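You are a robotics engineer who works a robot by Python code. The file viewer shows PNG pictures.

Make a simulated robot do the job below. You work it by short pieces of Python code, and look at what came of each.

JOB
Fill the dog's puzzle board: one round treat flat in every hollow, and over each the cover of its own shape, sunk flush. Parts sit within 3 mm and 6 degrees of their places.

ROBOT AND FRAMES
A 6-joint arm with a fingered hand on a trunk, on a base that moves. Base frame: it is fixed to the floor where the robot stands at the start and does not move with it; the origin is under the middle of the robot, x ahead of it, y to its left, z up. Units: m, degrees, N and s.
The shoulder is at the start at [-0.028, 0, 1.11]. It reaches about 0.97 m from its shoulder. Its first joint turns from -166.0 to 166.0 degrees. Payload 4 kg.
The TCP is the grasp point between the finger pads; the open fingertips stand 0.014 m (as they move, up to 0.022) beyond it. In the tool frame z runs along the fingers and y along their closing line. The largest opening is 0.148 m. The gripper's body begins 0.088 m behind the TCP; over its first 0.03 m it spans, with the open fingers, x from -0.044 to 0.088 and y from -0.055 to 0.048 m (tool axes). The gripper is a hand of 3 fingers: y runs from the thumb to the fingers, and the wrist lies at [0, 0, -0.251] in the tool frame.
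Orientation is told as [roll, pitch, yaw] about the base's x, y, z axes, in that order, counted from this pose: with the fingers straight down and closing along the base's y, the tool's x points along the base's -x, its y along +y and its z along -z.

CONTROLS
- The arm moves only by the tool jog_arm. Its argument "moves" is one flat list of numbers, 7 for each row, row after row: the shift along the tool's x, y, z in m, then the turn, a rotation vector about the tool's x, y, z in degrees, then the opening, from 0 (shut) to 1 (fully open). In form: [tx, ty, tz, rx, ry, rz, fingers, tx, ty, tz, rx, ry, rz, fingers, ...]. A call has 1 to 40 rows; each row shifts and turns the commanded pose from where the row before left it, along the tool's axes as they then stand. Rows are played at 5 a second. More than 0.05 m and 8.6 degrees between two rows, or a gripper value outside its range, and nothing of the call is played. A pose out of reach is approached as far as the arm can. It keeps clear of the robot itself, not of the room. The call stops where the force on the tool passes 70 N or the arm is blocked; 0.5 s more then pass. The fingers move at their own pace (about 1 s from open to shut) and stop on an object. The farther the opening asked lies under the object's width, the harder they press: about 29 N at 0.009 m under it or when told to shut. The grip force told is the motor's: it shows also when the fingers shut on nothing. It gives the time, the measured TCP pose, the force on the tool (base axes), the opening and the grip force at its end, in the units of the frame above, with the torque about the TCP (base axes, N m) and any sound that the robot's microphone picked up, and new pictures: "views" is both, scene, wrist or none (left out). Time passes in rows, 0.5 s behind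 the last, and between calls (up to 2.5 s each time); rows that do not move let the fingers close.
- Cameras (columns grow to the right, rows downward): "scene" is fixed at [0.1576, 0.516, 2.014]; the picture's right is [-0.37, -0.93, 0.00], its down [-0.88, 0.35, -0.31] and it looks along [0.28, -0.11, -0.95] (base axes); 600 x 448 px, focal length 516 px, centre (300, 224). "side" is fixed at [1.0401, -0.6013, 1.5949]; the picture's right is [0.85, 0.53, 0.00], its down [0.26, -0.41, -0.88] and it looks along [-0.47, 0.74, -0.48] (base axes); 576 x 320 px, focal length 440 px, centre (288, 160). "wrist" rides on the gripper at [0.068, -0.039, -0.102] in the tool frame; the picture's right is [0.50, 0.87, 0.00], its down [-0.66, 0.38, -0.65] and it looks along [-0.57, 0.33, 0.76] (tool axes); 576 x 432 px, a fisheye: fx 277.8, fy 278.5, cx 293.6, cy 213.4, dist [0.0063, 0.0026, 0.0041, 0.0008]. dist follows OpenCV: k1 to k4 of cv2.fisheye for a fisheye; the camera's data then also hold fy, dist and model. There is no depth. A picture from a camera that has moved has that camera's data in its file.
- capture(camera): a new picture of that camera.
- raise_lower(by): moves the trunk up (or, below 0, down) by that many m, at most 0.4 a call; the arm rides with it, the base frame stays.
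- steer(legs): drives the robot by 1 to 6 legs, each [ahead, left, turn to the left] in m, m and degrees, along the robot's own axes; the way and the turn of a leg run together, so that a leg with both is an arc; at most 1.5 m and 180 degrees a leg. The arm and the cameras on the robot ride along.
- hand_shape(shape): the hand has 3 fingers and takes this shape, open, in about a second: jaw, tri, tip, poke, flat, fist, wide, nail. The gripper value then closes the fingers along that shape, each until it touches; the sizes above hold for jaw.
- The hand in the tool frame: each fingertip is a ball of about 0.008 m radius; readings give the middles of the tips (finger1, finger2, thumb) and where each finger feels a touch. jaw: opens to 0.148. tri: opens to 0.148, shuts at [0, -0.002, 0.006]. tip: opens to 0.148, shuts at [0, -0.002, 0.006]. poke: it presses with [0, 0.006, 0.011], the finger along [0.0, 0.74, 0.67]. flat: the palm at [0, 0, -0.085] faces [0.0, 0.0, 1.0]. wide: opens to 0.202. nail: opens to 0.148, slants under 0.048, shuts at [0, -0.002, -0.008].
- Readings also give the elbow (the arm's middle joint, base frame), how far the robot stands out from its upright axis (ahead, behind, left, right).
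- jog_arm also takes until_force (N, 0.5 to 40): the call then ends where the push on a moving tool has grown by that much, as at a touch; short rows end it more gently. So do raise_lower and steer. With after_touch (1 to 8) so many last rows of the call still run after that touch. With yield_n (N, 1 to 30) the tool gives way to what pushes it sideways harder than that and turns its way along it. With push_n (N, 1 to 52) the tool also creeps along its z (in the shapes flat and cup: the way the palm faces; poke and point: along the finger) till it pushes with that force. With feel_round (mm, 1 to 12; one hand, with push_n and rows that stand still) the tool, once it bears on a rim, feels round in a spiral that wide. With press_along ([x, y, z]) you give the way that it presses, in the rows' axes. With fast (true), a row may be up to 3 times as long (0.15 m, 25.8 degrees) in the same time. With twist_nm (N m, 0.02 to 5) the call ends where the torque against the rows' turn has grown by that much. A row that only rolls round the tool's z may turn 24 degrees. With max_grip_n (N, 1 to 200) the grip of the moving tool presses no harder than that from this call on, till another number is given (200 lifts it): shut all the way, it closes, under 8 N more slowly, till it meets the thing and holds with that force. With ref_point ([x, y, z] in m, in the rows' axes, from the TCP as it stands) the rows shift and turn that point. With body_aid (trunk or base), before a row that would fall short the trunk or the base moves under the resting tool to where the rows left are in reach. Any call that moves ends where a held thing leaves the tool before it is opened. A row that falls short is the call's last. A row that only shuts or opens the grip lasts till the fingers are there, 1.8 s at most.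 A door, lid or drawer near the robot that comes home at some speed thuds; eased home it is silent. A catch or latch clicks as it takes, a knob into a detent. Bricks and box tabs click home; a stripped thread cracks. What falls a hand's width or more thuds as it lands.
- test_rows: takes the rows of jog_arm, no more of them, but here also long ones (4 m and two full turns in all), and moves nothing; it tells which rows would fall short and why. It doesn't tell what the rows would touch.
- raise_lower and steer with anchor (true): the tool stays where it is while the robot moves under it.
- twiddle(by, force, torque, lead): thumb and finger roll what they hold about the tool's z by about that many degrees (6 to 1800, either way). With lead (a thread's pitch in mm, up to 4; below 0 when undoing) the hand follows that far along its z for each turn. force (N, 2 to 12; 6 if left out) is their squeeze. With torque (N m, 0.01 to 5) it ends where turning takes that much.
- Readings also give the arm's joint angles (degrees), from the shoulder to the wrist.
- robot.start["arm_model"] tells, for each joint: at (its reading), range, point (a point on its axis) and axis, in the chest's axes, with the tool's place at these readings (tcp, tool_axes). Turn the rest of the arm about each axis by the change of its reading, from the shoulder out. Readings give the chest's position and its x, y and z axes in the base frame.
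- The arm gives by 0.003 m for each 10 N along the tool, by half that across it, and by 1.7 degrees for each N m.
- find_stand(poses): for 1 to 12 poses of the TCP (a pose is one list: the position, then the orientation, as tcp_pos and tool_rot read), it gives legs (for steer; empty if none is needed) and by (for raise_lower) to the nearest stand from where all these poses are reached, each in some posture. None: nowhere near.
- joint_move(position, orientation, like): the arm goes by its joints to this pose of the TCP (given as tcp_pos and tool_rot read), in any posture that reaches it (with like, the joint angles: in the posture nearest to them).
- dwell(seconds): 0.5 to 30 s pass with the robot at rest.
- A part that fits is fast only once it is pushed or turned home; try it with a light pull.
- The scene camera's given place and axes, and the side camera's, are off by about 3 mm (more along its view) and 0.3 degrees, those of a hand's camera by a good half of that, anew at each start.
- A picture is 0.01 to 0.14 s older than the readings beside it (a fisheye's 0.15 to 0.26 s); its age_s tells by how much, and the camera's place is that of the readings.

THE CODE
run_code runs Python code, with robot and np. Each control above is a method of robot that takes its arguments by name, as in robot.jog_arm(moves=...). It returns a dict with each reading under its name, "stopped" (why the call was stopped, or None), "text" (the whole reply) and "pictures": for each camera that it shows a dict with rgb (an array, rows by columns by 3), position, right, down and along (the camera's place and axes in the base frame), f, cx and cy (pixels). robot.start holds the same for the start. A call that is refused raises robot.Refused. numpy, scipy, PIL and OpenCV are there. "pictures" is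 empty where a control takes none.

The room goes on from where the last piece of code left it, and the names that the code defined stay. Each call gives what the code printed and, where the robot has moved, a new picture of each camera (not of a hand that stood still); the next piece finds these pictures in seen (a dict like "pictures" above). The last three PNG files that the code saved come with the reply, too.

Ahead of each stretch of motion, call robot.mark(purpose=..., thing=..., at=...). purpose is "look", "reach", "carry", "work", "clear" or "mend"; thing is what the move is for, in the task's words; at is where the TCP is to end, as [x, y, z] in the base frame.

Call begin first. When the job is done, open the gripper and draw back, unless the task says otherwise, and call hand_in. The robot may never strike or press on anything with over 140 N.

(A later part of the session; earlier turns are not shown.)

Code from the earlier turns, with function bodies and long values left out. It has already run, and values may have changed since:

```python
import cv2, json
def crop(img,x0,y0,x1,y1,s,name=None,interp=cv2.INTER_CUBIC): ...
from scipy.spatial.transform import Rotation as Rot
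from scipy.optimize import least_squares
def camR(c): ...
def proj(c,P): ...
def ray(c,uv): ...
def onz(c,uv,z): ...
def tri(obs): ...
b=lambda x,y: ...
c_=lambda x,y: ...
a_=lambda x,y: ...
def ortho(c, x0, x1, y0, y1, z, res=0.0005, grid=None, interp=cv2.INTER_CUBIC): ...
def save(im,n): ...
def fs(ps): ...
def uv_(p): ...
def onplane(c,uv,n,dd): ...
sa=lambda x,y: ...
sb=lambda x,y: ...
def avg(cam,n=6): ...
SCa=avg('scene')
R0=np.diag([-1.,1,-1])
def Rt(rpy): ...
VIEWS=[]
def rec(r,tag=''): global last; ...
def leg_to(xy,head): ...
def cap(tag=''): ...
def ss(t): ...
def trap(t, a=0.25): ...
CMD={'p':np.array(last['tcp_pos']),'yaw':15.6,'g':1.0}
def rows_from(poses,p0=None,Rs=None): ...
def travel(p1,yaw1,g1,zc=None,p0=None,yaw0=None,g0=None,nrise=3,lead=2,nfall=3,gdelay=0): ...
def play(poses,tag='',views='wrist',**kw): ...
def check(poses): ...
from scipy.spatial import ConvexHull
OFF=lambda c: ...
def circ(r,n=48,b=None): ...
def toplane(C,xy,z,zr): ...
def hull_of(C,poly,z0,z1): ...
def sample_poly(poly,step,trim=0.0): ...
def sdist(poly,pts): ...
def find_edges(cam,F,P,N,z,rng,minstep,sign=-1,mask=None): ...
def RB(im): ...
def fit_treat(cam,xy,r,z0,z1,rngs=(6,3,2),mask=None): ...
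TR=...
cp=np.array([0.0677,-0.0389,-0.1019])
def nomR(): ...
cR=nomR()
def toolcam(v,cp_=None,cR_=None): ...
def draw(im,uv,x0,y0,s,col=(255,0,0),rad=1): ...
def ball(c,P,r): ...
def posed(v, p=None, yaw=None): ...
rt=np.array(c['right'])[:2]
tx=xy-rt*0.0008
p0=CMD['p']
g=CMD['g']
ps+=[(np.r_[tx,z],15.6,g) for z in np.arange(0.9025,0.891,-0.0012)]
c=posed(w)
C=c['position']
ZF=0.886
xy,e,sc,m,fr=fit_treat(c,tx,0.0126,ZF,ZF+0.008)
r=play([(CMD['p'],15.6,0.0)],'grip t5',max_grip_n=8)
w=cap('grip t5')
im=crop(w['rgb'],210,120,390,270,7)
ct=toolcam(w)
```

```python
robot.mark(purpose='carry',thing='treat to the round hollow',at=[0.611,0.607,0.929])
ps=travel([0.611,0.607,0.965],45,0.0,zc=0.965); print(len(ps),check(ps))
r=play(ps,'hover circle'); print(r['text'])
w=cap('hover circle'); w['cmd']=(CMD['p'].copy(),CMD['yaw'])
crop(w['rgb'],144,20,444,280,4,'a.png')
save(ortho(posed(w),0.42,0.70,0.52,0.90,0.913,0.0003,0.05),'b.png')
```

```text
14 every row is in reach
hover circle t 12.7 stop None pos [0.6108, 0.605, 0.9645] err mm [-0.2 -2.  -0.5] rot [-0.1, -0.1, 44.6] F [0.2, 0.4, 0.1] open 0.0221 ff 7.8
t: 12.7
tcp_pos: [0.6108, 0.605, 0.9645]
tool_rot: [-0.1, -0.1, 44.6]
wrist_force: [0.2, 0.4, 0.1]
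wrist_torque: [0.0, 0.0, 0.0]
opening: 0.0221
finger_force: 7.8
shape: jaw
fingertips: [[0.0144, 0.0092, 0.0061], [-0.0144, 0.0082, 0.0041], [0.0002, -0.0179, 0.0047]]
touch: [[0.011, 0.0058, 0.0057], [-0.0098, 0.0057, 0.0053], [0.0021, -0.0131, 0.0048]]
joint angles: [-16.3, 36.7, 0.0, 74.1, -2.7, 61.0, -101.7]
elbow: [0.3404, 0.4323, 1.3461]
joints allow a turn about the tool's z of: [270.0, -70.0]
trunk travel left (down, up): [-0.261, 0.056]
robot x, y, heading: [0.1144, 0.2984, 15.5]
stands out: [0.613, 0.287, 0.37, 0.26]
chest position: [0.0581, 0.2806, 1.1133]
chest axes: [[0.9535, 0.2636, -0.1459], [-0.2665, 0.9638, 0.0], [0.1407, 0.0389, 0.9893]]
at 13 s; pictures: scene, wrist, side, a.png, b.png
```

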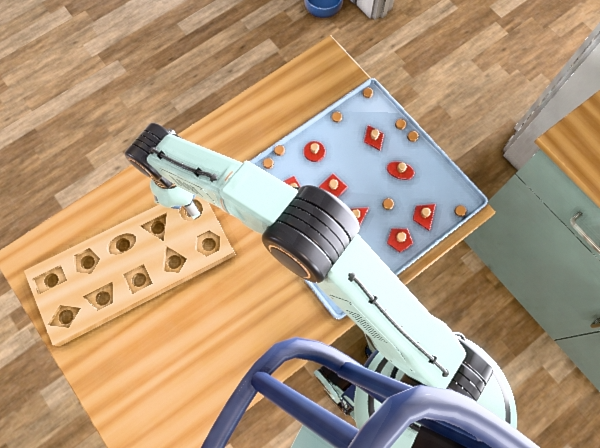

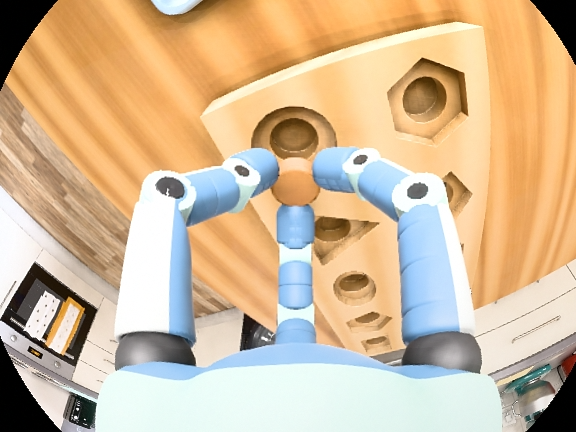

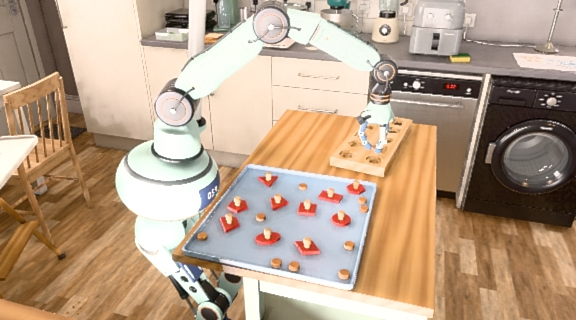

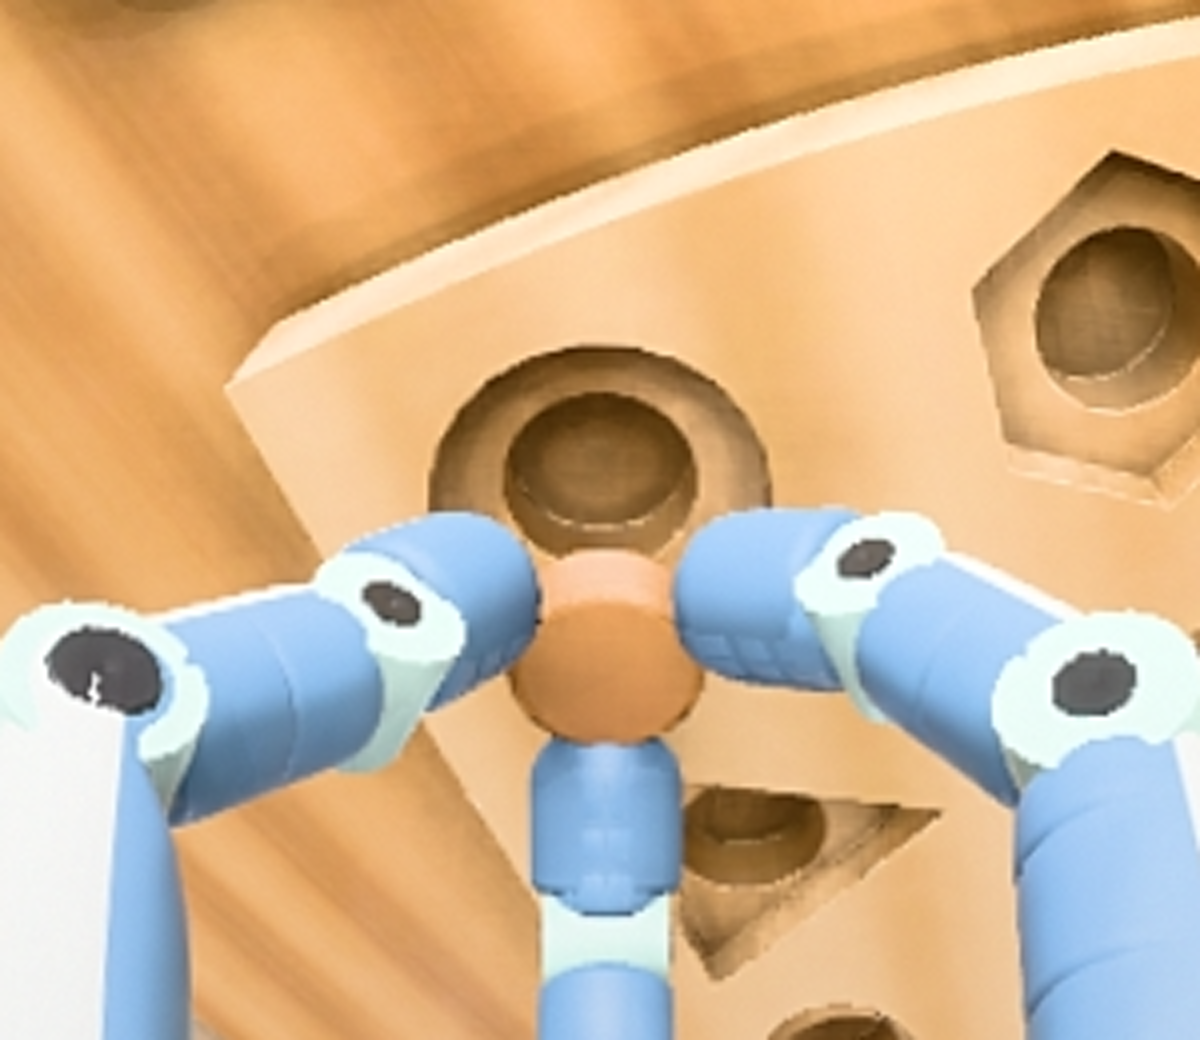

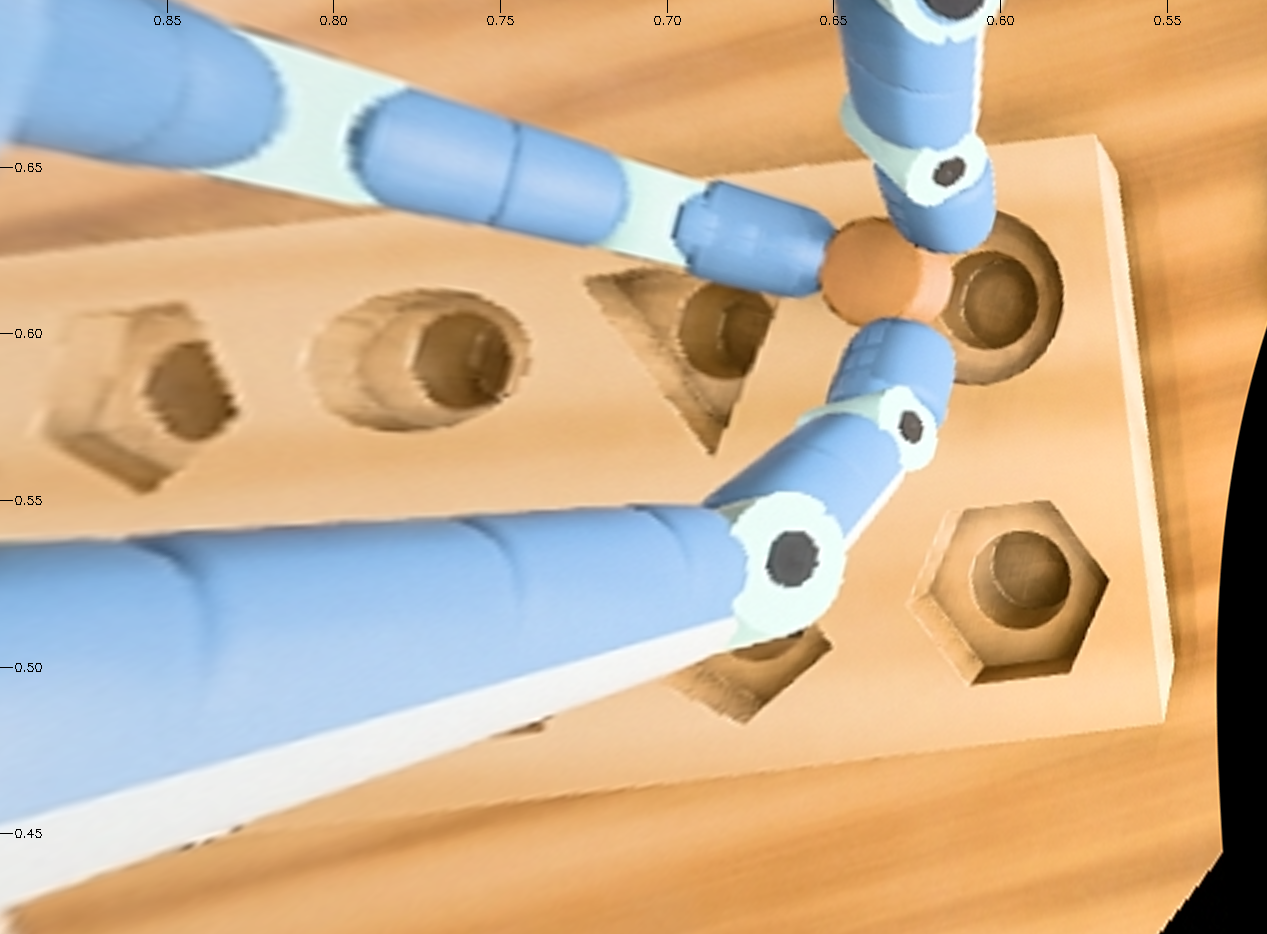

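```python
print(w['position'],posed(w)['position'],seen['wrist']['position'], VIEWS[-2]['position'])
print(Rot.from_matrix(camR(w).T@camR(posed(w))).as_rotvec(degrees=True))
crop(w['rgb'],375,45,485,155,10,'a.png')
crop(w['rgb'],240,95,350,215,9,'b.png')
crop(w['rgb'],305,205,415,355,7,'c.png')
def GR(im): return np.log(im.astype(float).mean(-1)+10)*100
# hollows in the scene picture
HN={'circle':(1047,233),'tri':(839,259),'oval':(631,283),'pent':(424,308),'rect':(216,332),'hex':(1074,456),'kite':(866,482),'square':(658,505),'trap':(450,530),'dia':(242,555)}
Fs=GR(SCa['rgb']); HS={}
for k,(a,b_) in HN.items():
    P=np.array([0.70-b_*0.0004,1.02-a*0.0004,0.911]); xy=onz(SCa,proj(SCa,P),0.905)[:2]; rr=0.015
    for rng in (2,1.5):
        Pp,N=sample_poly(circ(rr)+xy,0.002); e,sc=find_edges(SCa,Fs,Pp,N,0.905,rng,2,sign=1); q=onz(SCa,e,0.905)[:,:2]
        s=least_squares(lambda x:(np.linalg.norm(q-x[:2],axis=1)-x[2])*sc,[*xy,rr],loss='cauchy',f_scale=0.3,x_scale=1e-3); xy=s.x[:2]; rr=s.x[2]
    HS[k]=xy; print(k,s.x,len(e))
G={'circle':(1,-2),'tri':(1,-1),'oval':(1,0),'pent':(1,1),'rect':(1,2),'hex':(-1,-2),'kite':(-1,-1),'square':(-1,0),'trap':(-1,1),'dia':(-1,2)}
def rot2(a): a=np.radians(a); return np.array([[np.cos(a),-np.sin(a)],[np.sin(a),np.cos(a)]])
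s=least_squares(lambda x:np.concatenate([x[:2]+rot2(x[2])@[G[k][0]*x[3]/2,G[k][1]*x[4]]-HS[k] for k in G]),[0.54,0.76,7,0.09,0.083]); print(s.x,np.round(s.fun*1000,1))
```

```text
[0.5898 0.5303 1.0664] [0.5906 0.5316 1.0669] [0.5898 0.5303 1.0664] [0.5898 0.5303 1.0664]
[-0.0378 -0.2465 -0.1952]
circle [0.6092 0.6018 0.0153] 47
tri [0.599  0.6853 0.0152] 48
oval [0.589  0.7692 0.0152] 48
pent [0.579  0.8524 0.015 ] 45
rect [0.5688 0.936  0.0149] 47
hex [0.5191 0.5909 0.0152] 47
kite [0.5092 0.6747 0.0152] 43
square [0.4992 0.7585 0.0154] 43
trap [0.4893 0.842  0.0152] 48
dia [0.4794 0.9253 0.0153] 47
[0.5441 0.7636 6.8179 0.0904 0.0842] [-0.2 -0.  -0.   0.1 -0.  -0.2  0.   0.2  0.2  0.1  0.1  0.2  0.1 -0.   0.  -0.2 -0.  -0.2 -0.2  0.1]
at 13 s; pictures: a.png, b.png, c.png
```

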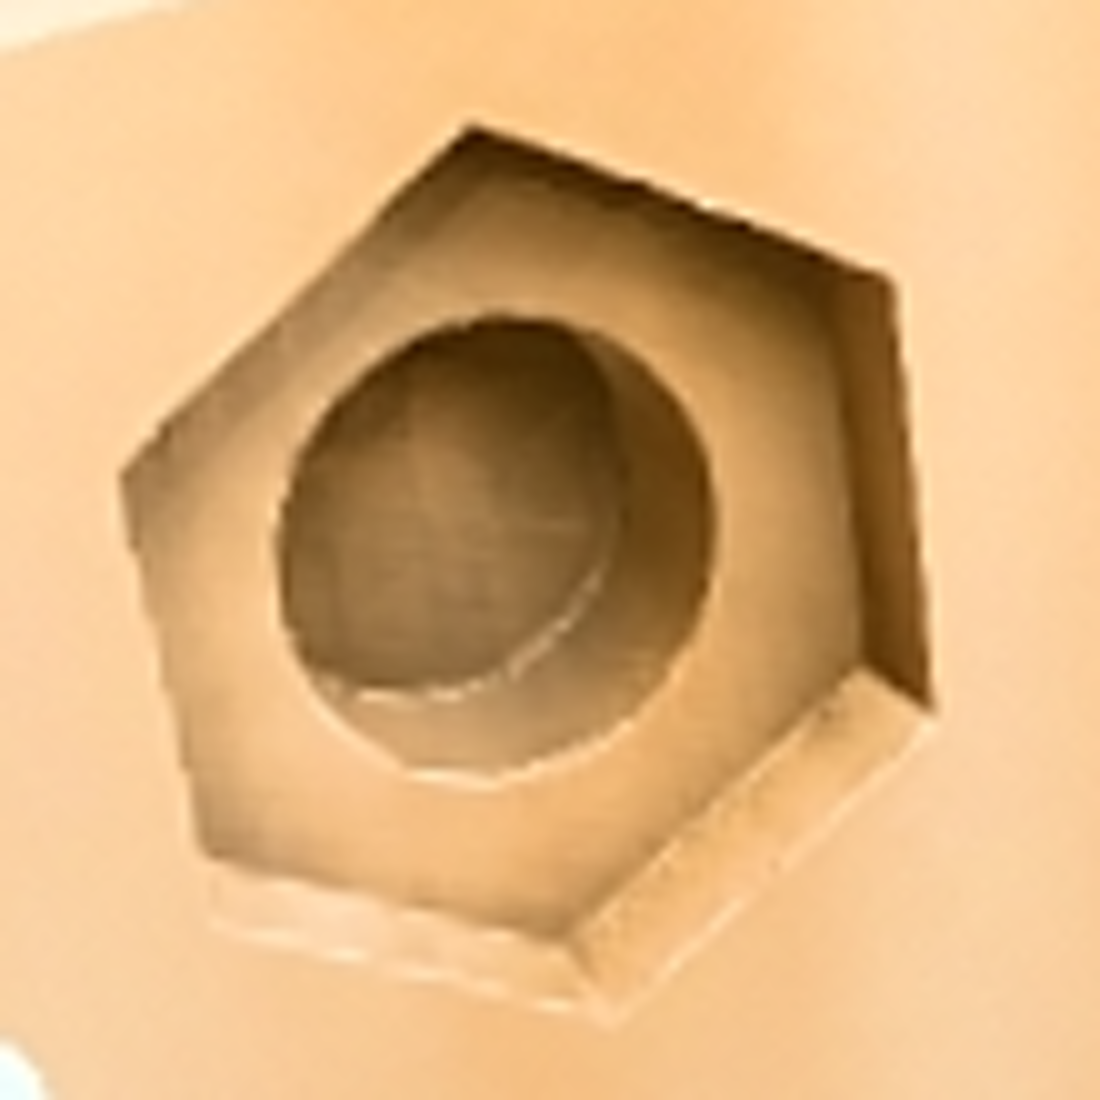

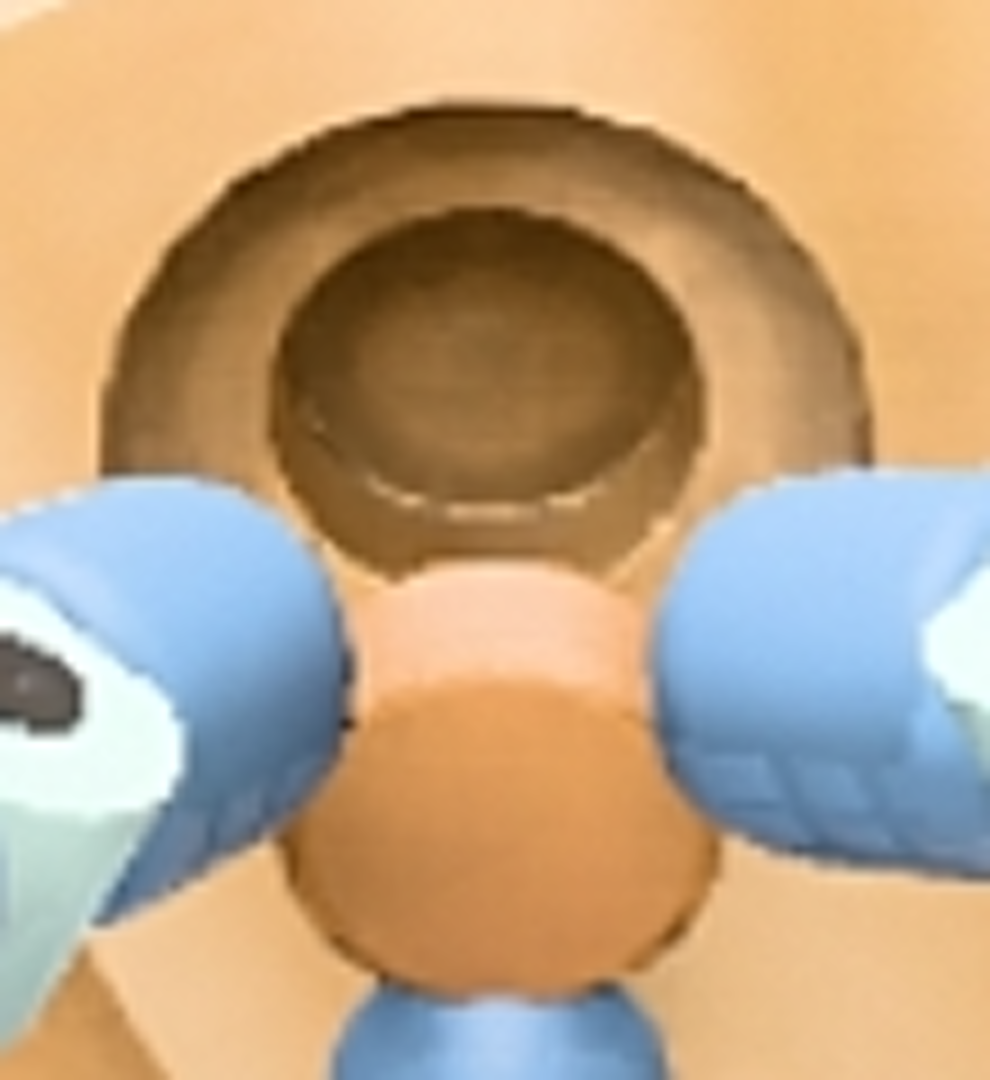

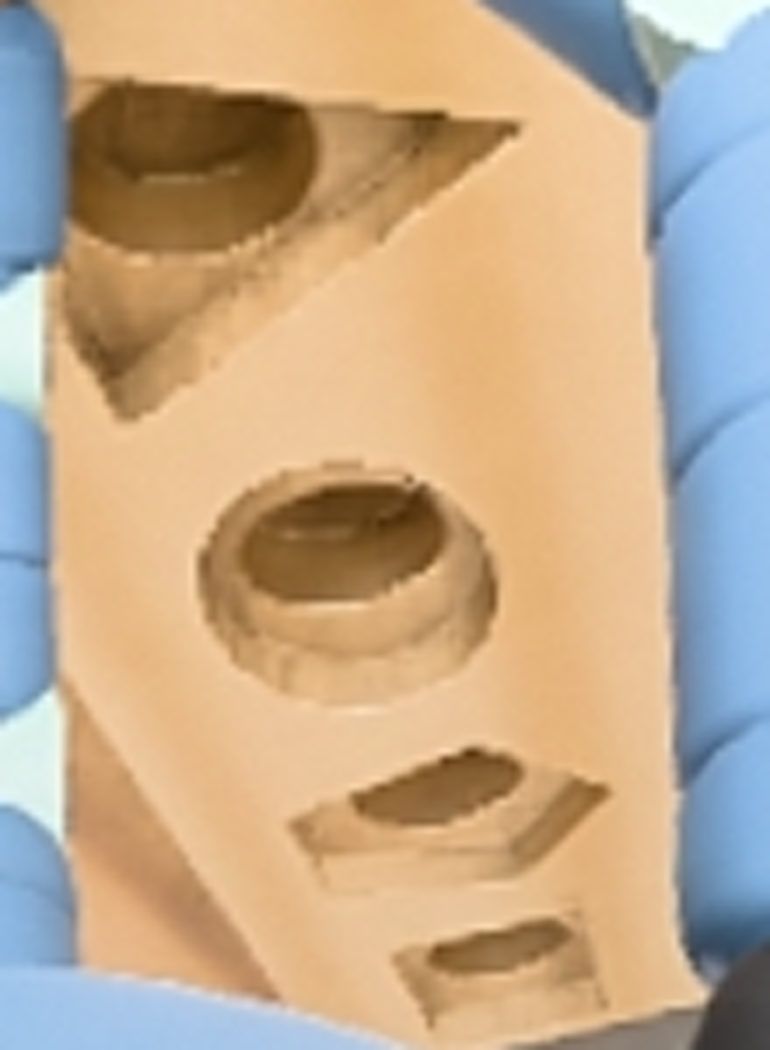

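```python
def polymask(polys):
    m=np.zeros((432,576),np.uint8)
    for p in polys: cv2.fillPoly(m,[np.array(p,np.int32)],1)
    return m
def handmask(im,dil=3):
    f=im.astype(int); m=((f[...,2]>f[...,0]-8)|(f[...,1]>f[...,0]+2)).astype(np.uint8)
    return cv2.dilate(m,np.ones((2*dil+1,2*dil+1),np.uint8))
MT=polymask([[(266,152),(326,152),(326,212),(266,212)]])
def hpos(B,k): return B[:2]+rot2(B[2])@np.array([G[k][0]*PA/2,G[k][1]*PB])
PA,PB=0.0902,0.0840
B=np.array([0.5455,0.769,6.8]); ZR=0.906; RH=0.015
c=dict(w); F=GR(c['rgb']); M=handmask(c['rgb'])|MT
x=np.r_[B,ZR,RH]
for it,rng in enumerate((7,4,2,2)):
    E={}
    for k in ('circle','hex','tri','oval'):
        cxy=hpos(x,k); P,N=sample_poly(circ(x[4])+cxy,0.001)
        if k in('tri','oval'):
            if it<2: continue
            d=cxy-c['position'][:2]; keep=N@d/np.linalg.norm(d)>0.0; P,N=P[keep],N[keep]
        E[k]=find_edges(c,F,P,N,x[3],rng,2,sign=1,mask=M)
    def res(x): return np.concatenate([(np.linalg.norm(onz(c,e,x[3])[:,:2]-hpos(x,k),axis=1)-x[4])*sc for k,(e,sc) in E.items()])
    s=least_squares(res,x,loss='cauchy',f_scale=0.3,x_scale=[1e-3,1e-3,0.3,1e-3,1e-3]); x=s.x; print(x,np.median(np.abs(s.fun)),[len(e[0]) for e in E.values()])
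xb=x.copy(); print('circle hollow',hpos(x,'circle'))
# hex vertices by hand
hv=np.array([(470,122),(893,277),(935,715),(610,1022),(212,925),(120,478)])/10+[375,45]-0.5
fl=np.array([(862,672),(570,940)])/10+[375,45]-0.5
for zt in (0.912,0.914,0.916,0.918):
    q=onz(c,hv,zt)[:,:2]; print(zt,q.mean(0)-hpos(x,'hex'),np.linalg.norm(q-q.mean(0),axis=1), (onz(c,fl,x[3])[:,:2]-q[2:4]).ravel())
# held treat in the tool frame
ct=toolcam(w)
def fit_held(v,z0=0.0145,h=0.0088,r=0.0122,F=None):
    c=posed(v,[0,0,1.0],0); C=c['position']; xy=np.zeros(2); F=RB(v['rgb']) if F is None else F
    M=handmask(v['rgb'],2)
    for rng in (4,2):
        P,N=sample_poly(hull_of(C,circ(r)+xy,1-z0,1-z0+h),0.0007); e,sc=find_edges(c,F,P,N,1-z0+h,rng,4,sign=0,mask=None)
        ok=(np.abs(e[:,0]-295.5)<14)|(e[:,1]>186); e,sc=e[ok],sc[ok]
        s=least_squares(lambda x:sdist(hull_of(C,circ(r)+x,1-z0,1-z0+h),onz(c,e,1-z0+h)[:,:2])*sc,xy,loss='cauchy',f_scale=0.5,x_scale=1e-3); xy=s.x
    return xy,np.median(np.abs(s.fun)),len(e)
print(fit_held([v for v in VIEWS if v['tag']=='grip t5'][-1]),fit_held(w))
```

```text
[0.5476 0.7687 6.5147 0.9019 0.0157] 0.0981136401320138 [55, 91]
[0.5477 0.7687 6.506  0.9019 0.0157] 0.09082388226482896 [62, 97]
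[0.5477 0.7686 6.5068 0.9022 0.0157] 0.15219279526250404 [62, 97, 39, 49]
[0.5477 0.7686 6.5083 0.9023 0.0157] 0.15263756082043642 [62, 97, 39, 49]
circle hollow [0.6116 0.6068]
0.912 [ 0.0005 -0.0003] [0.0306 0.0304 0.0303 0.0309 0.0307 0.03  ] [ 0.0002  0.0009 -0.0012 -0.0011]
0.914 [ 0.0013 -0.0012] [0.0302 0.0301 0.0299 0.0305 0.0303 0.0296] [-0.001   0.0019 -0.0022  0.0002]
0.916 [ 0.0022 -0.002 ] [0.0298 0.0297 0.0295 0.0301 0.0299 0.0292] [-0.0023  0.0029 -0.0031  0.0014]
0.918 [ 0.0031 -0.0029] [0.0294 0.0293 0.0291 0.0297 0.0295 0.0288] [-0.0035  0.0039 -0.004   0.0027]
(array([-0.002 , -0.0002]), np.float64(0.4335932094807734), 71) (array([-0.0021, -0.0002]), np.float64(0.43687794551759884), 70)
at 13 s; pictures: none, as the robot has not moved
```

```python
PR={}; PRI={}   # parameters, priors (mean, sigma)
def addp(n,v,s): PR[n]=np.array(v,float).ravel().copy(); PRI[n]=(PR[n].copy(),np.broadcast_to(np.array(s,float),PR[n].shape).copy())
addp('he',np.zeros(6),[.002,.002,.0025,.0035,.0035,.0035])
addp('zf',[0.8862],0.0006); addp('treat',[0.0125,0.010],[0.001,0.002])
addp('board',[0.5475,0.7686,np.radians(6.6)],0.05); addp('bz',[0.9045,0.009],[0.01,0.003]); addp('grid',[0.090,0.084,0.0155],[0.002,0.002,0.002])
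addp('scene',np.zeros(6),[.003,.003,.005,.005,.005,.005])
cp0=cp.copy(); cR0=cR.copy()
def he(P=PR): h=P['he']; return cp0+h[:3], cR0@Rot.from_rotvec(h[3:]).as_matrix().T
def toolpose0(v):
    # mean of the two noisy readings (TCP and camera)
    Ra=Rt(v['rot']); Rb=camR(v).T@cR0; R=Rot.from_matrix([Ra,Rb]).mean().as_matrix()
    return 0.5*(v['tcp']+v['position']-R@cp0),R
KV={}
def addview(name,v,sp=0.0006,sr=0.002):
    KV[name]=dict(v); KV[name]['T0']=toolpose0(v); addp('v_'+name,np.zeros(6),[sp]*3+[sr]*3)
def toolpose(name,P=PR):
    p,R=KV[name]['T0']; d=P['v_'+name]; return p+d[:3],Rot.from_rotvec(d[3:]).as_matrix()@R
def getcam(name,P=PR):
    if name=='scene':
        c=dict(SCa); d=P['scene']; M=camR(SCa)@Rot.from_rotvec(d[3:]).as_matrix().T; c.update(position=SCa['position']+d[:3],right=M[0],down=M[1],along=M[2]); return c
    p,R=toolpose(name,P); a,Bm=he(P); c=dict(KV[name]); M=Bm@R.T; c.update(position=p+R@a,right=M[0],down=M[1],along=M[2]); return c
def vparams(name): return ['scene'] if name=='scene' else ['he','v_'+name]
def treat_hull(C,xy,z0,r,h,ch=0.001):
    z1=z0+h; pts=np.vstack([toplane(C,circ(rr,32)*1.0032+xy,z,z1) for rr,z in ((r-ch,z0),(r,z0+ch),(r,z1-ch),(r-ch,z1))]); return pts[ConvexHull(pts).vertices]
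def hxy(k,P=PR): b=P['board']; return b[:2]+rot2(np.degrees(b[2]))@np.array([G[k][0]*P['grid'][0]/2,G[k][1]*P['grid'][1]])
BL={}  # key -> (params, fun(P), weight)
def feat(name,fn):
    v=SCa if name=='scene' else KV[name]; key='F_'+fn.__name__
    if key not in v: v[key]=fn(v['rgb'])
    return v[key]
def obs_treat(name,k,rng=3,mask=None,minfrac=0.55):
    c=getcam(name); z1=PR['zf'][0]+PR['treat'][1]
    Pp,N=sample_poly(treat_hull(c['position'],PR[k],PR['zf'][0],*PR['treat']),0.002); e,sc=find_edges(c,feat(name,RB),Pp,N,z1,rng,8,mask=mask)
    if len(e)<minfrac*len(Pp): BL.pop((name,k),None); return 0
    def f(P):
        c=getcam(name,P); z1=P['zf'][0]+P['treat'][1]
        return sdist(treat_hull(c['position'],P[k],P['zf'][0],*P['treat']),onz(c,e,z1)[:,:2])*sc-P['bias'][0]
    BL[(name,k)]=(vparams(name)+[k,'zf','treat','bias'],f,0.8 if name!='scene' else 0.4); return len(e)
addp('bias',[0,0],0.3)
def obs_hollow(name,k,rng=3,mask=None,faronly=False,minn=12):
    c=getcam(name); cxy=hxy(k); z=PR['bz'][0]; Pp,N=sample_poly(circ(PR['grid'][2])+cxy,0.002)
    if faronly: d=cxy-c['position'][:2]; keep=N@d>0; Pp,N=Pp[keep],N[keep]
    e,sc=find_edges(c,feat(name,GR),Pp,N,z,rng,2,sign=1,mask=mask)
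    if len(e)<minn: BL.pop((name,k),None); return 0
    def f(P):
        c=getcam(name,P); return (np.linalg.norm(onz(c,e,P['bz'][0])[:,:2]-hxy(k,P),axis=1)-P['grid'][2])*sc-P['bias'][1]
    BL[(name,k)]=(vparams(name)+['board','bz','grid','bias'],f,1.0 if name!='scene' else 0.6); return len(e)
def solve(free=None,keys=None,iters=4,fs=0.5):
    keys=list(BL) if keys is None else keys
    names=[n for n in PR if (free is None or n in free)]; idx={}; n=0
    for a in names: idx[a]=slice(n,n+len(PR[a])); n+=len(PR[a])
    for it in range(iters):
        H=np.zeros((n,n)); g=np.zeros(n)
        for a in names:
            m,s=PRI[a]; i=np.arange(n)[idx[a]]; H[i,i]+=1/s**2; g[i]+=(PR[a]-m)/s**2
        for k in keys:
            ps,f,wt=BL[k]; ps=[a for a in ps if a in idx]
            if not ps: continue
            r=f(PR); J=[]; I=[]
            for a in ps:
                for j in range(len(PR[a])):
                    PR[a][j]+=1e-5; J.append((f(PR)-r)/1e-5); PR[a][j]-=1e-5; I.append(idx[a].start+j)
            J=np.array(J).T; wv=wt**2/(1+(r/(fs*(3 if it==0 else 1)))**2) if k[0]!='hard' else np.ones(len(r))*wt**2
            H[np.ix_(I,I)]+=J.T@(J*wv[:,None]); g[I]+=J.T@(wv*r)
        d=-np.linalg.solve(H,g)
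        for a in names: PR[a]+=d[idx[a]]
    Cv=np.sqrt(np.diag(np.linalg.inv(H))); return {a:Cv[idx[a]] for a in names}
byt=lambda t:[v for v in VIEWS if v['tag']==t][-1]
for nme,t in (('start','start'),('standA','standA'),('h5','hover t5'),('l5','low t5'),('hc','hover circle')): addview(nme,byt(t))
T0={'t1':(0.7495,0.1028),'t2':(0.7167,0.2012),'t3':(0.6387,0.0663),'t4':(0.5987,0.0527),'t5':(0.591,0.2145),'t6':(0.4637,0.1808),'t7':(0.3865,0.0355),'t8':(0.4815,0.376),'t9':(0.686,0.3655),'t10':(0.6645,0.402)}
for k,xy in T0.items(): addp(k,xy,0.05)
PR['he'][2]=-0.0025; PR['scene'][:3]=[0.0015,0.005,0]
def observe0(rng):
    for k in T0: obs_treat('scene',k,rng*0.7)
    for k in G: obs_hollow('scene',k,rng*0.7)
    for nme,ks in (('start',['t1','t2','t3','t4','t5','t6','t7','t9','t10']),('standA',['t1','t3','t5','t8','t9','t10']),('h5',['t1','t2','t4','t3','t5','t8','t9','t10']),('l5',['t1','t3','t5','t8','t9','t10'])):
        for k in ks: obs_treat(nme,k,rng)
    M=handmask(KV['hc']['rgb'])|MT
    for k in ('circle','hex'): obs_hollow('hc',k,rng,M)
    for k in ('tri','oval'): obs_hollow('hc',k,rng,M,True)
    for k in ('circle','hex'): obs_hollow('standA',k,rng*0.7,None,True)
for rng in (5,3,2):
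    observe0(rng); sd=solve()
def show(names):
    for a in names: print(a,np.round(PR[a]*1000,2),'+-',np.round(sd[a]*1000,2) if a in sd else '')
show([a for a in PR]); print({k:round(float(np.median(np.abs(f(PR)))),2) for k,(p,f,wt) in BL.items()})
cp,cR=he(); print(fit_held(w,r=PR['treat'][0],h=PR['treat'][1]-0.0012))
```

```text
he [ 1.68  0.25 -3.92  2.71  1.22 -2.97] +- [1.49 1.51 0.82 1.4  1.56 2.04]
zf [885.99] +- [0.58]
treat [12.69 10.59] +- [0.11 0.23]
board [546.15 766.9  113.92] +- [1.64 1.73 2.61]
bz [905.99   9.  ] +- [1.21 3.  ]
grid [90.04 84.12 15.83] +- [0.43 0.33 0.16]
scene [ 0.64  0.53 -1.71  4.05 -0.8  -3.89] +- [2.54 2.56 2.9  2.07 2.39 2.23]
bias [-452.27 -242.49] +- [ 88.52 117.11]
v_start [ 0.02  0.24  0.2   0.83 -0.88  1.1 ] +- [0.54 0.53 0.55 1.48 1.64 1.38]
v_standA [-0.13 -0.33  0.33 -1.17 -0.18 -0.93] +- [0.47 0.5  0.48 1.42 1.61 1.26]
v_h5 [-0.25  0.48 -0.19  0.29  0.85  0.56] +- [0.37 0.36 0.39 1.39 1.52 1.23]
v_l5 [ 0.3  -0.29 -0.06 -0.81 -0.26 -0.08] +- [0.38 0.36 0.41 1.3  1.44 1.22]
v_hc [ 0.03 -0.12 -0.05 -0.53  0.07  0.23] +- [0.54 0.54 0.54 1.77 1.9  1.73]
t1 [746.91 103.27] +- [1.92 1.86]
t2 [713.85 201.24] +- [1.84 1.77]
t3 [637.69  65.53] +- [1.75 1.74]
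t4 [596.85  52.55] +- [1.8  1.78]
t5 [588.74 214.47] +- [1.59 1.59]
t6 [461.26 180.72] +- [1.56 1.67]
t7 [384.45  34.93] +- [1.58 1.59]
t8 [478.74 374.79] +- [1.45 1.51]
t9 [682.41 363.61] +- [1.71 1.7 ]
t10 [660.87 400.42] +- [1.67 1.69]
{('scene', 't1'): 0.19, ('scene', 't2'): 0.15, ('scene', 't3'): 0.22, ('scene', 't4'): 0.23, ('scene', 't5'): 0.15, ('scene', 't6'): 0.11, ('scene', 't7'): 0.42, ('scene', 't8'): 0.17, ('scene', 't9'): 0.29, ('scene', 't10'): 0.21, ('scene', 'circle'): 0.08, ('scene', 'tri'): 0.12, ('scene', 'oval'): 0.13, ('scene', 'pent'): 0.09, ('scene', 'rect'): 0.17, ('scene', 'hex'): 0.13, ('scene', 'kite'): 0.12, ('scene', 'square'): 0.07, ('scene', 'trap'): 0.1, ('scene', 'dia'): 0.12, ('start', 't1'): 0.31, ('start', 't2'): 0.21, ('start', 't3'): 0.41, ('start', 't4'): 0.31, ('start', 't5'): 0.25, ('start', 't6'): 0.33, ('start', 't7'): 0.18, ('start', 't9'): 0.11, ('start', 't10'): 0.09, ('standA', 't1'): 0.4, ('standA', 't3'): 0.2, ('standA', 't5'): 0.25, ('standA', 't8'): 0.1, ('standA', 't9'): 0.22, ('standA', 't10'): 0.19, ('h5', 't1'): 0.17, ('h5', 't2'): 0.43, ('h5', 't3'): 0.27, ('h5', 't5'): 0.34, ('h5', 't8'): 0.15, ('h5', 't9'): 0.1, ('h5', 't10'): 0.13, ('l5', 't1'): 0.12, ('l5', 't3'): 0.17, ('l5', 't5'): 0.29, ('l5', 't8'): 0.15, ('l5', 't9'): 0.14, ('l5', 't10'): 0.17, ('hc', 'circle'): 0.1, ('hc', 'hex'): 0.11, ('hc', 'tri'): 0.13, ('hc', 'oval'): 0.17, ('standA', 'circle'): 0.12, ('standA', 'hex'): 0.17}
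(array([-0.0006,  0.0009]), np.float64(0.2939335550178973), 44)
at 13 s; pictures: none, as the robot has not moved
```

```python
def obs_held(name,zb=0.0145,rng=3):
    pn='held_'+name
    if pn not in PR: addp(pn,[0,0,zb],[0.0005,0.0005,0.0004])
    def cam(P):
        a,Bm=he(P); c=dict(KV[name]); M=Bm@R0.T; c.update(position=R0@a,right=M[0],down=M[1],along=M[2]); return c
    c=cam(PR); z1=-PR[pn][2]+PR['treat'][1]
    Pp,N=sample_poly(treat_hull(c['position'],PR[pn][:2],-PR[pn][2],*PR['treat']),0.0015); e,sc=find_edges(c,feat(name,RB),Pp,N,z1,rng,8)
    ok=(np.abs(e[:,0]-295.5)<14)|(e[:,1]>186); e,sc=e[ok],sc[ok]
    def f(P):
        c=cam(P); z1=-P[pn][2]+P['treat'][1]
        return sdist(treat_hull(c['position'],P[pn][:2],-P[pn][2],*P['treat']),onz(c,e,z1)[:,:2])*sc-P['bias'][0]
    BL[(name,'held')]=(['he',pn,'treat','bias'],f,0.8); return len(e)
addview('g5',byt('grip t5'))
for rng in (4,2): print(obs_held('g5',rng=rng)); sd=solve()
show(['he','zf','treat','board','bz','grid','held_g5']); cp,cR=he()
def rel(name,xyz):
    # world point -> where the commanded pose must go so that the TCP is there (relative to that view)
    p,R=toolpose(name); return KV[name]['cmd'][0]+(np.asarray(xyz)-p)
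KV['hc']['cmd']=(CMD['p'].copy(),CMD['yaw'])
print(toolpose('hc')[0],hxy('circle'))
ZT=PR['bz'].sum()
hoff=rot2(CMD['yaw'])@PR['held_g5'][:2]
tg=rel('hc',np.r_[hxy('circle')-hoff,ZT+0.0148]); print(tg,tg-CMD['p'])
def descend(tg,yaw=None,g=None,n=4):
    p0=CMD['p']; y0=CMD['yaw']; yaw=y0 if yaw is None else yaw; g=CMD['g'] if g is None else g; out=[]
    for i in range(1,n+1):
        s=min(1,i/max(1,n-2)); q=p0+(tg-p0)*s; q[2]=p0[2]+(tg[2]-p0[2])*float(ss((i+0.3)/(n+0.3))); out.append((q,y0+(yaw-y0)*s,g))
    return out
r=play(descend(tg),'low circle'); print(r['text'])
w=cap('low circle'); w['cmd']=(CMD['p'].copy(),CMD['yaw']); crop(w['rgb'],195,90,395,270,6,'a.png');
```

```text
21
33
he [-0.09 -0.72 -4.38  2.57  1.04 -3.31] +- [0.64 0.56 0.7  1.4  1.55 1.75]
zf [886.12] +- [0.53]
treat [12.69 10.58] +- [0.1  0.22]
board [547.99 767.6  114.34] +- [0.89 1.23 2.39]
bz [906.13   9.  ] +- [1.14 3.  ]
grid [90.18 84.25 15.85] +- [0.42 0.31 0.16]
held_g5 [-0.19  0.08 14.58] +- [0.48 0.48 0.38]
[0.6109 0.605  0.9644] [0.612  0.6054]
[0.6123 0.6075 0.9306] [ 0.0013  0.0005 -0.0344]
low circle t 13.8 stop None pos [0.6118, 0.6067, 0.9293] err mm [-0.5 -0.8 -1.3] rot [-0.1, -0.1, 44.6] F [-0.7, 0.1, 0.6] open 0.0221 ff 7.7
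t: 13.8
tcp_pos: [0.6118, 0.6067, 0.9293]
tool_rot: [-0.1, -0.1, 44.6]
wrist_force: [-0.7, 0.1, 0.6]
wrist_torque: [-0.01, 0.0, -0.01]
opening: 0.0221
finger_force: 7.7
shape: jaw
fingertips: [[0.0144, 0.0092, 0.0061], [-0.0144, 0.0082, 0.0041], [0.0002, -0.0179, 0.0047]]
touch: [[0.0101, 0.0058, 0.0058], [-0.0107, 0.0054, 0.0065], [0.0013, -0.0121, 0.0056]]
joint angles: [-16.1, 39.2, 0.0, 75.3, -2.8, 57.2, -101.7]
elbow: [0.3472, 0.4392, 1.3349]
joints allow a turn about the tool's z of: [270.0, -70.0]
trunk travel left (down, up): [-0.261, 0.056]
robot x, y, heading: [0.1144, 0.2984, 15.5]
stands out: [0.615, 0.287, 0.37, 0.26]
chest position: [0.0582, 0.2807, 1.1133]
chest axes: [[0.9535, 0.2636, -0.1461], [-0.2665, 0.9638, 0.0], [0.1408, 0.039, 0.9893]]
at 14 s; pictures: scene, wrist, side, a.png
```

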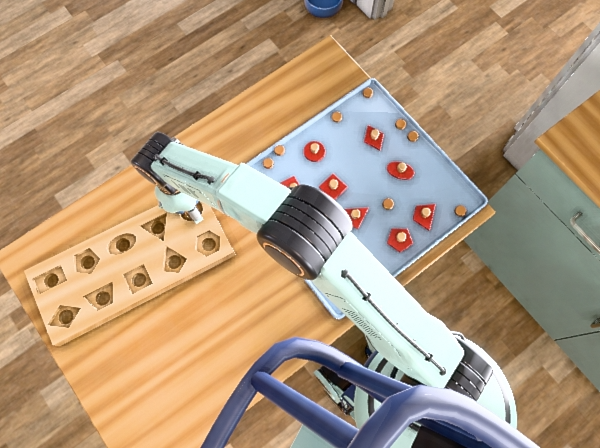

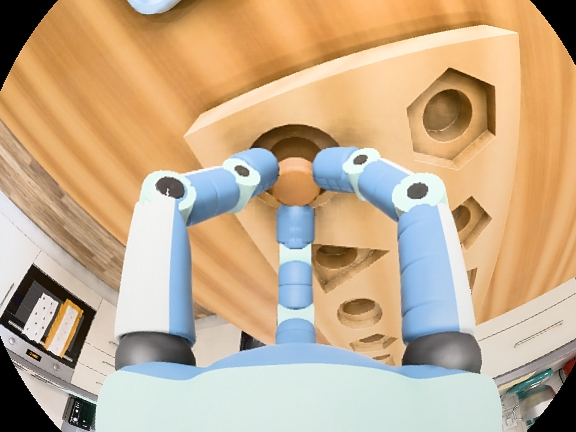

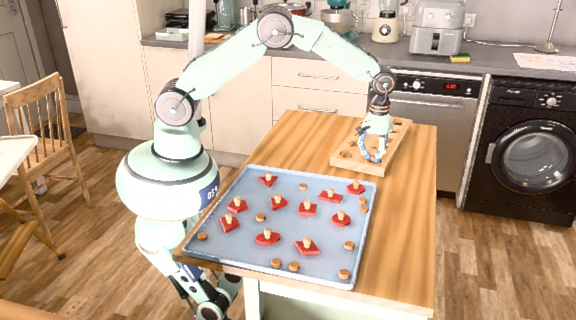

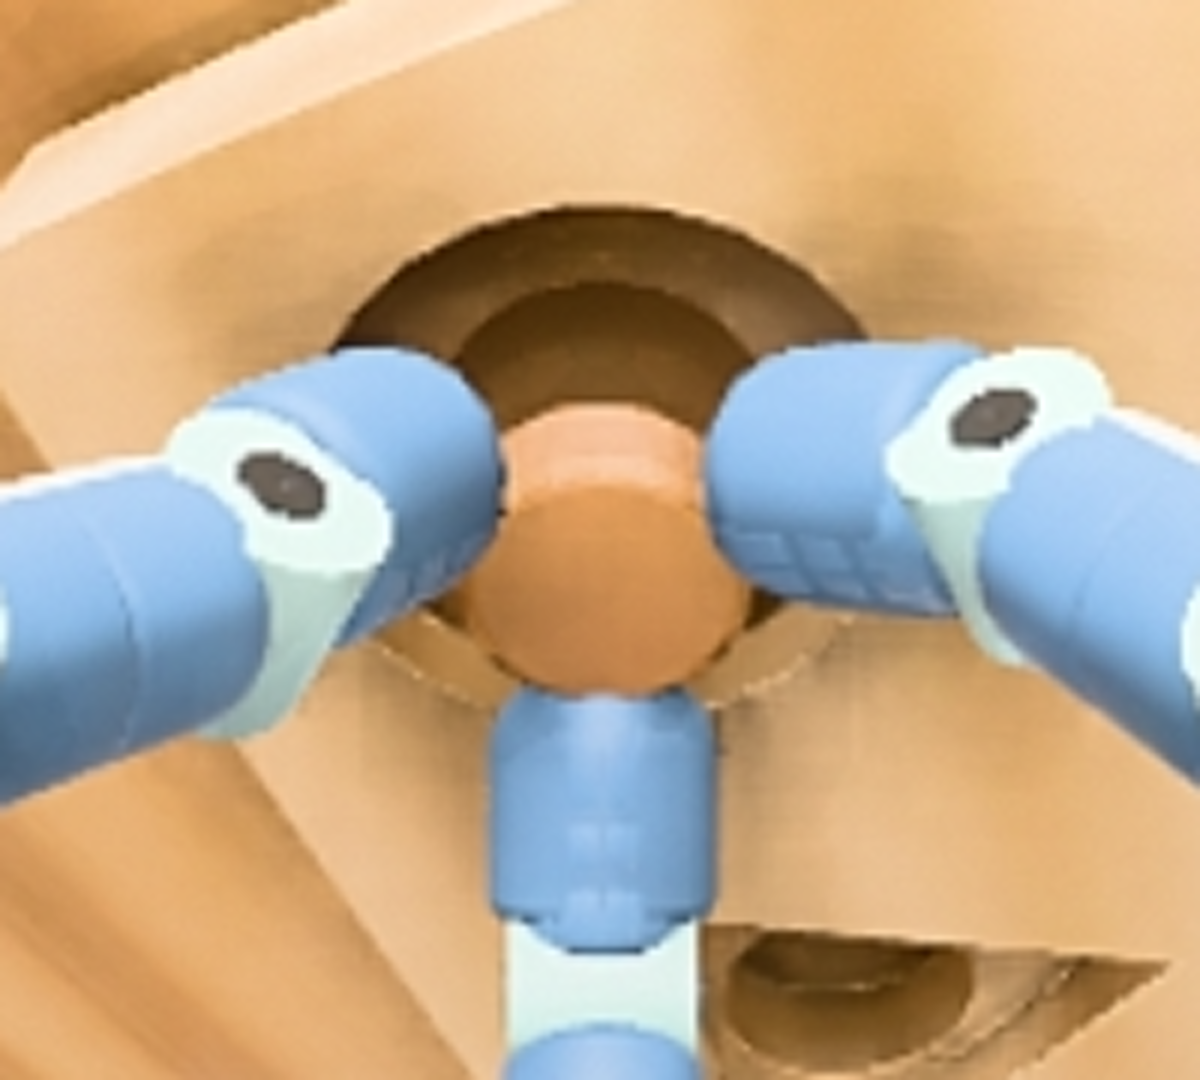

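```python
addview('lc',w); KV['lc']['cmd']=w['cmd']
M=handmask(w['rgb'])|MT
for rng in (4,2):
    print([obs_hollow('lc','circle',rng,M),obs_hollow('lc','hex',rng,M),obs_hollow('lc','tri',rng,M,True),obs_hollow('lc','oval',rng,M,True)]); sd=solve()
show(['he','board','bz','grid','v_lc','v_hc']); cp,cR=he()
p,R=toolpose('lc'); off=hxy('circle')-p[:2]-hoff; print(p,off*1000, Rot.from_matrix(R@R0).as_euler('xyz',degrees=True))
if np.linalg.norm(off)<0.0012:
    robot.mark(purpose='clear',thing='treat in the round hollow',at=CMD['p'].tolist())
    r=play([(CMD['p'],CMD['yaw'],0.22)],'release circle'); print(r['text'])
    w=cap('released circle'); w['cmd']=(CMD['p'].copy(),CMD['yaw']); crop(w['rgb'],195,90,395,270,6,'a.png');
```

```text
[13, 50, 16, 21]
[14, 50, 25, 25]
he [-0.19 -0.81 -4.34  3.24  0.8  -4.24] +- [0.63 0.56 0.7  1.37 1.5  1.67]
board [548.06 768.48 114.58] +- [0.78 1.14 2.14]
bz [903.82   9.  ] +- [1.02 3.  ]
grid [90.52 84.4  15.91] +- [0.4  0.31 0.14]
v_lc [ 0.11 -0.01  1.66  2.08 -0.01  0.96] +- [0.42 0.41 0.45 1.66 1.87 1.59]
v_hc [ 0.15 -0.08 -1.37 -1.92 -0.41 -0.31] +- [0.41 0.41 0.45 1.7  1.87 1.58]
[0.6121 0.6063 0.9314] [ 0.45   -0.3099] [ 0.0387 -0.2035 44.6487]
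release circle t 15.1 stop None pos [0.6111, 0.6066, 0.9312] err mm [-1.2 -0.9  0.6] rot [-0.1, -0.1, 44.6] F [0.0, 0.2, -0.1] open 0.033 ff 0.0
t: 15.1
tcp_pos: [0.6111, 0.6066, 0.9312]
tool_rot: [-0.1, -0.1, 44.6]
wrist_force: [0.0, 0.2, -0.1]
mean force: [-0.23, -0.16, -0.06]
wrist_torque: [0.04, 0.0, -0.03]
opening: 0.033
finger_force: 0.0
shape: jaw
fingertips: [[0.0218, 0.012, 0.006], [-0.0206, 0.0119, 0.0059], [-0.0002, -0.0238, 0.0049]]
joint angles: [-16.1, 39.2, 0.0, 75.4, -2.8, 57.2, -101.7]
elbow: [0.3481, 0.4362, 1.3359]
joints allow a turn about the tool's z of: [270.0, -70.0]
trunk travel left (down, up): [-0.261, 0.056]
robot x, y, heading: [0.1144, 0.2984, 15.5]
stands out: [0.615, 0.287, 0.37, 0.26]
chest position: [0.0582, 0.2807, 1.1133]
chest axes: [[0.9535, 0.2636, -0.146], [-0.2665, 0.9638, 0.0], [0.1408, 0.0389, 0.9893]]
at 15 s; pictures: scene, wrist, side, a.png
```

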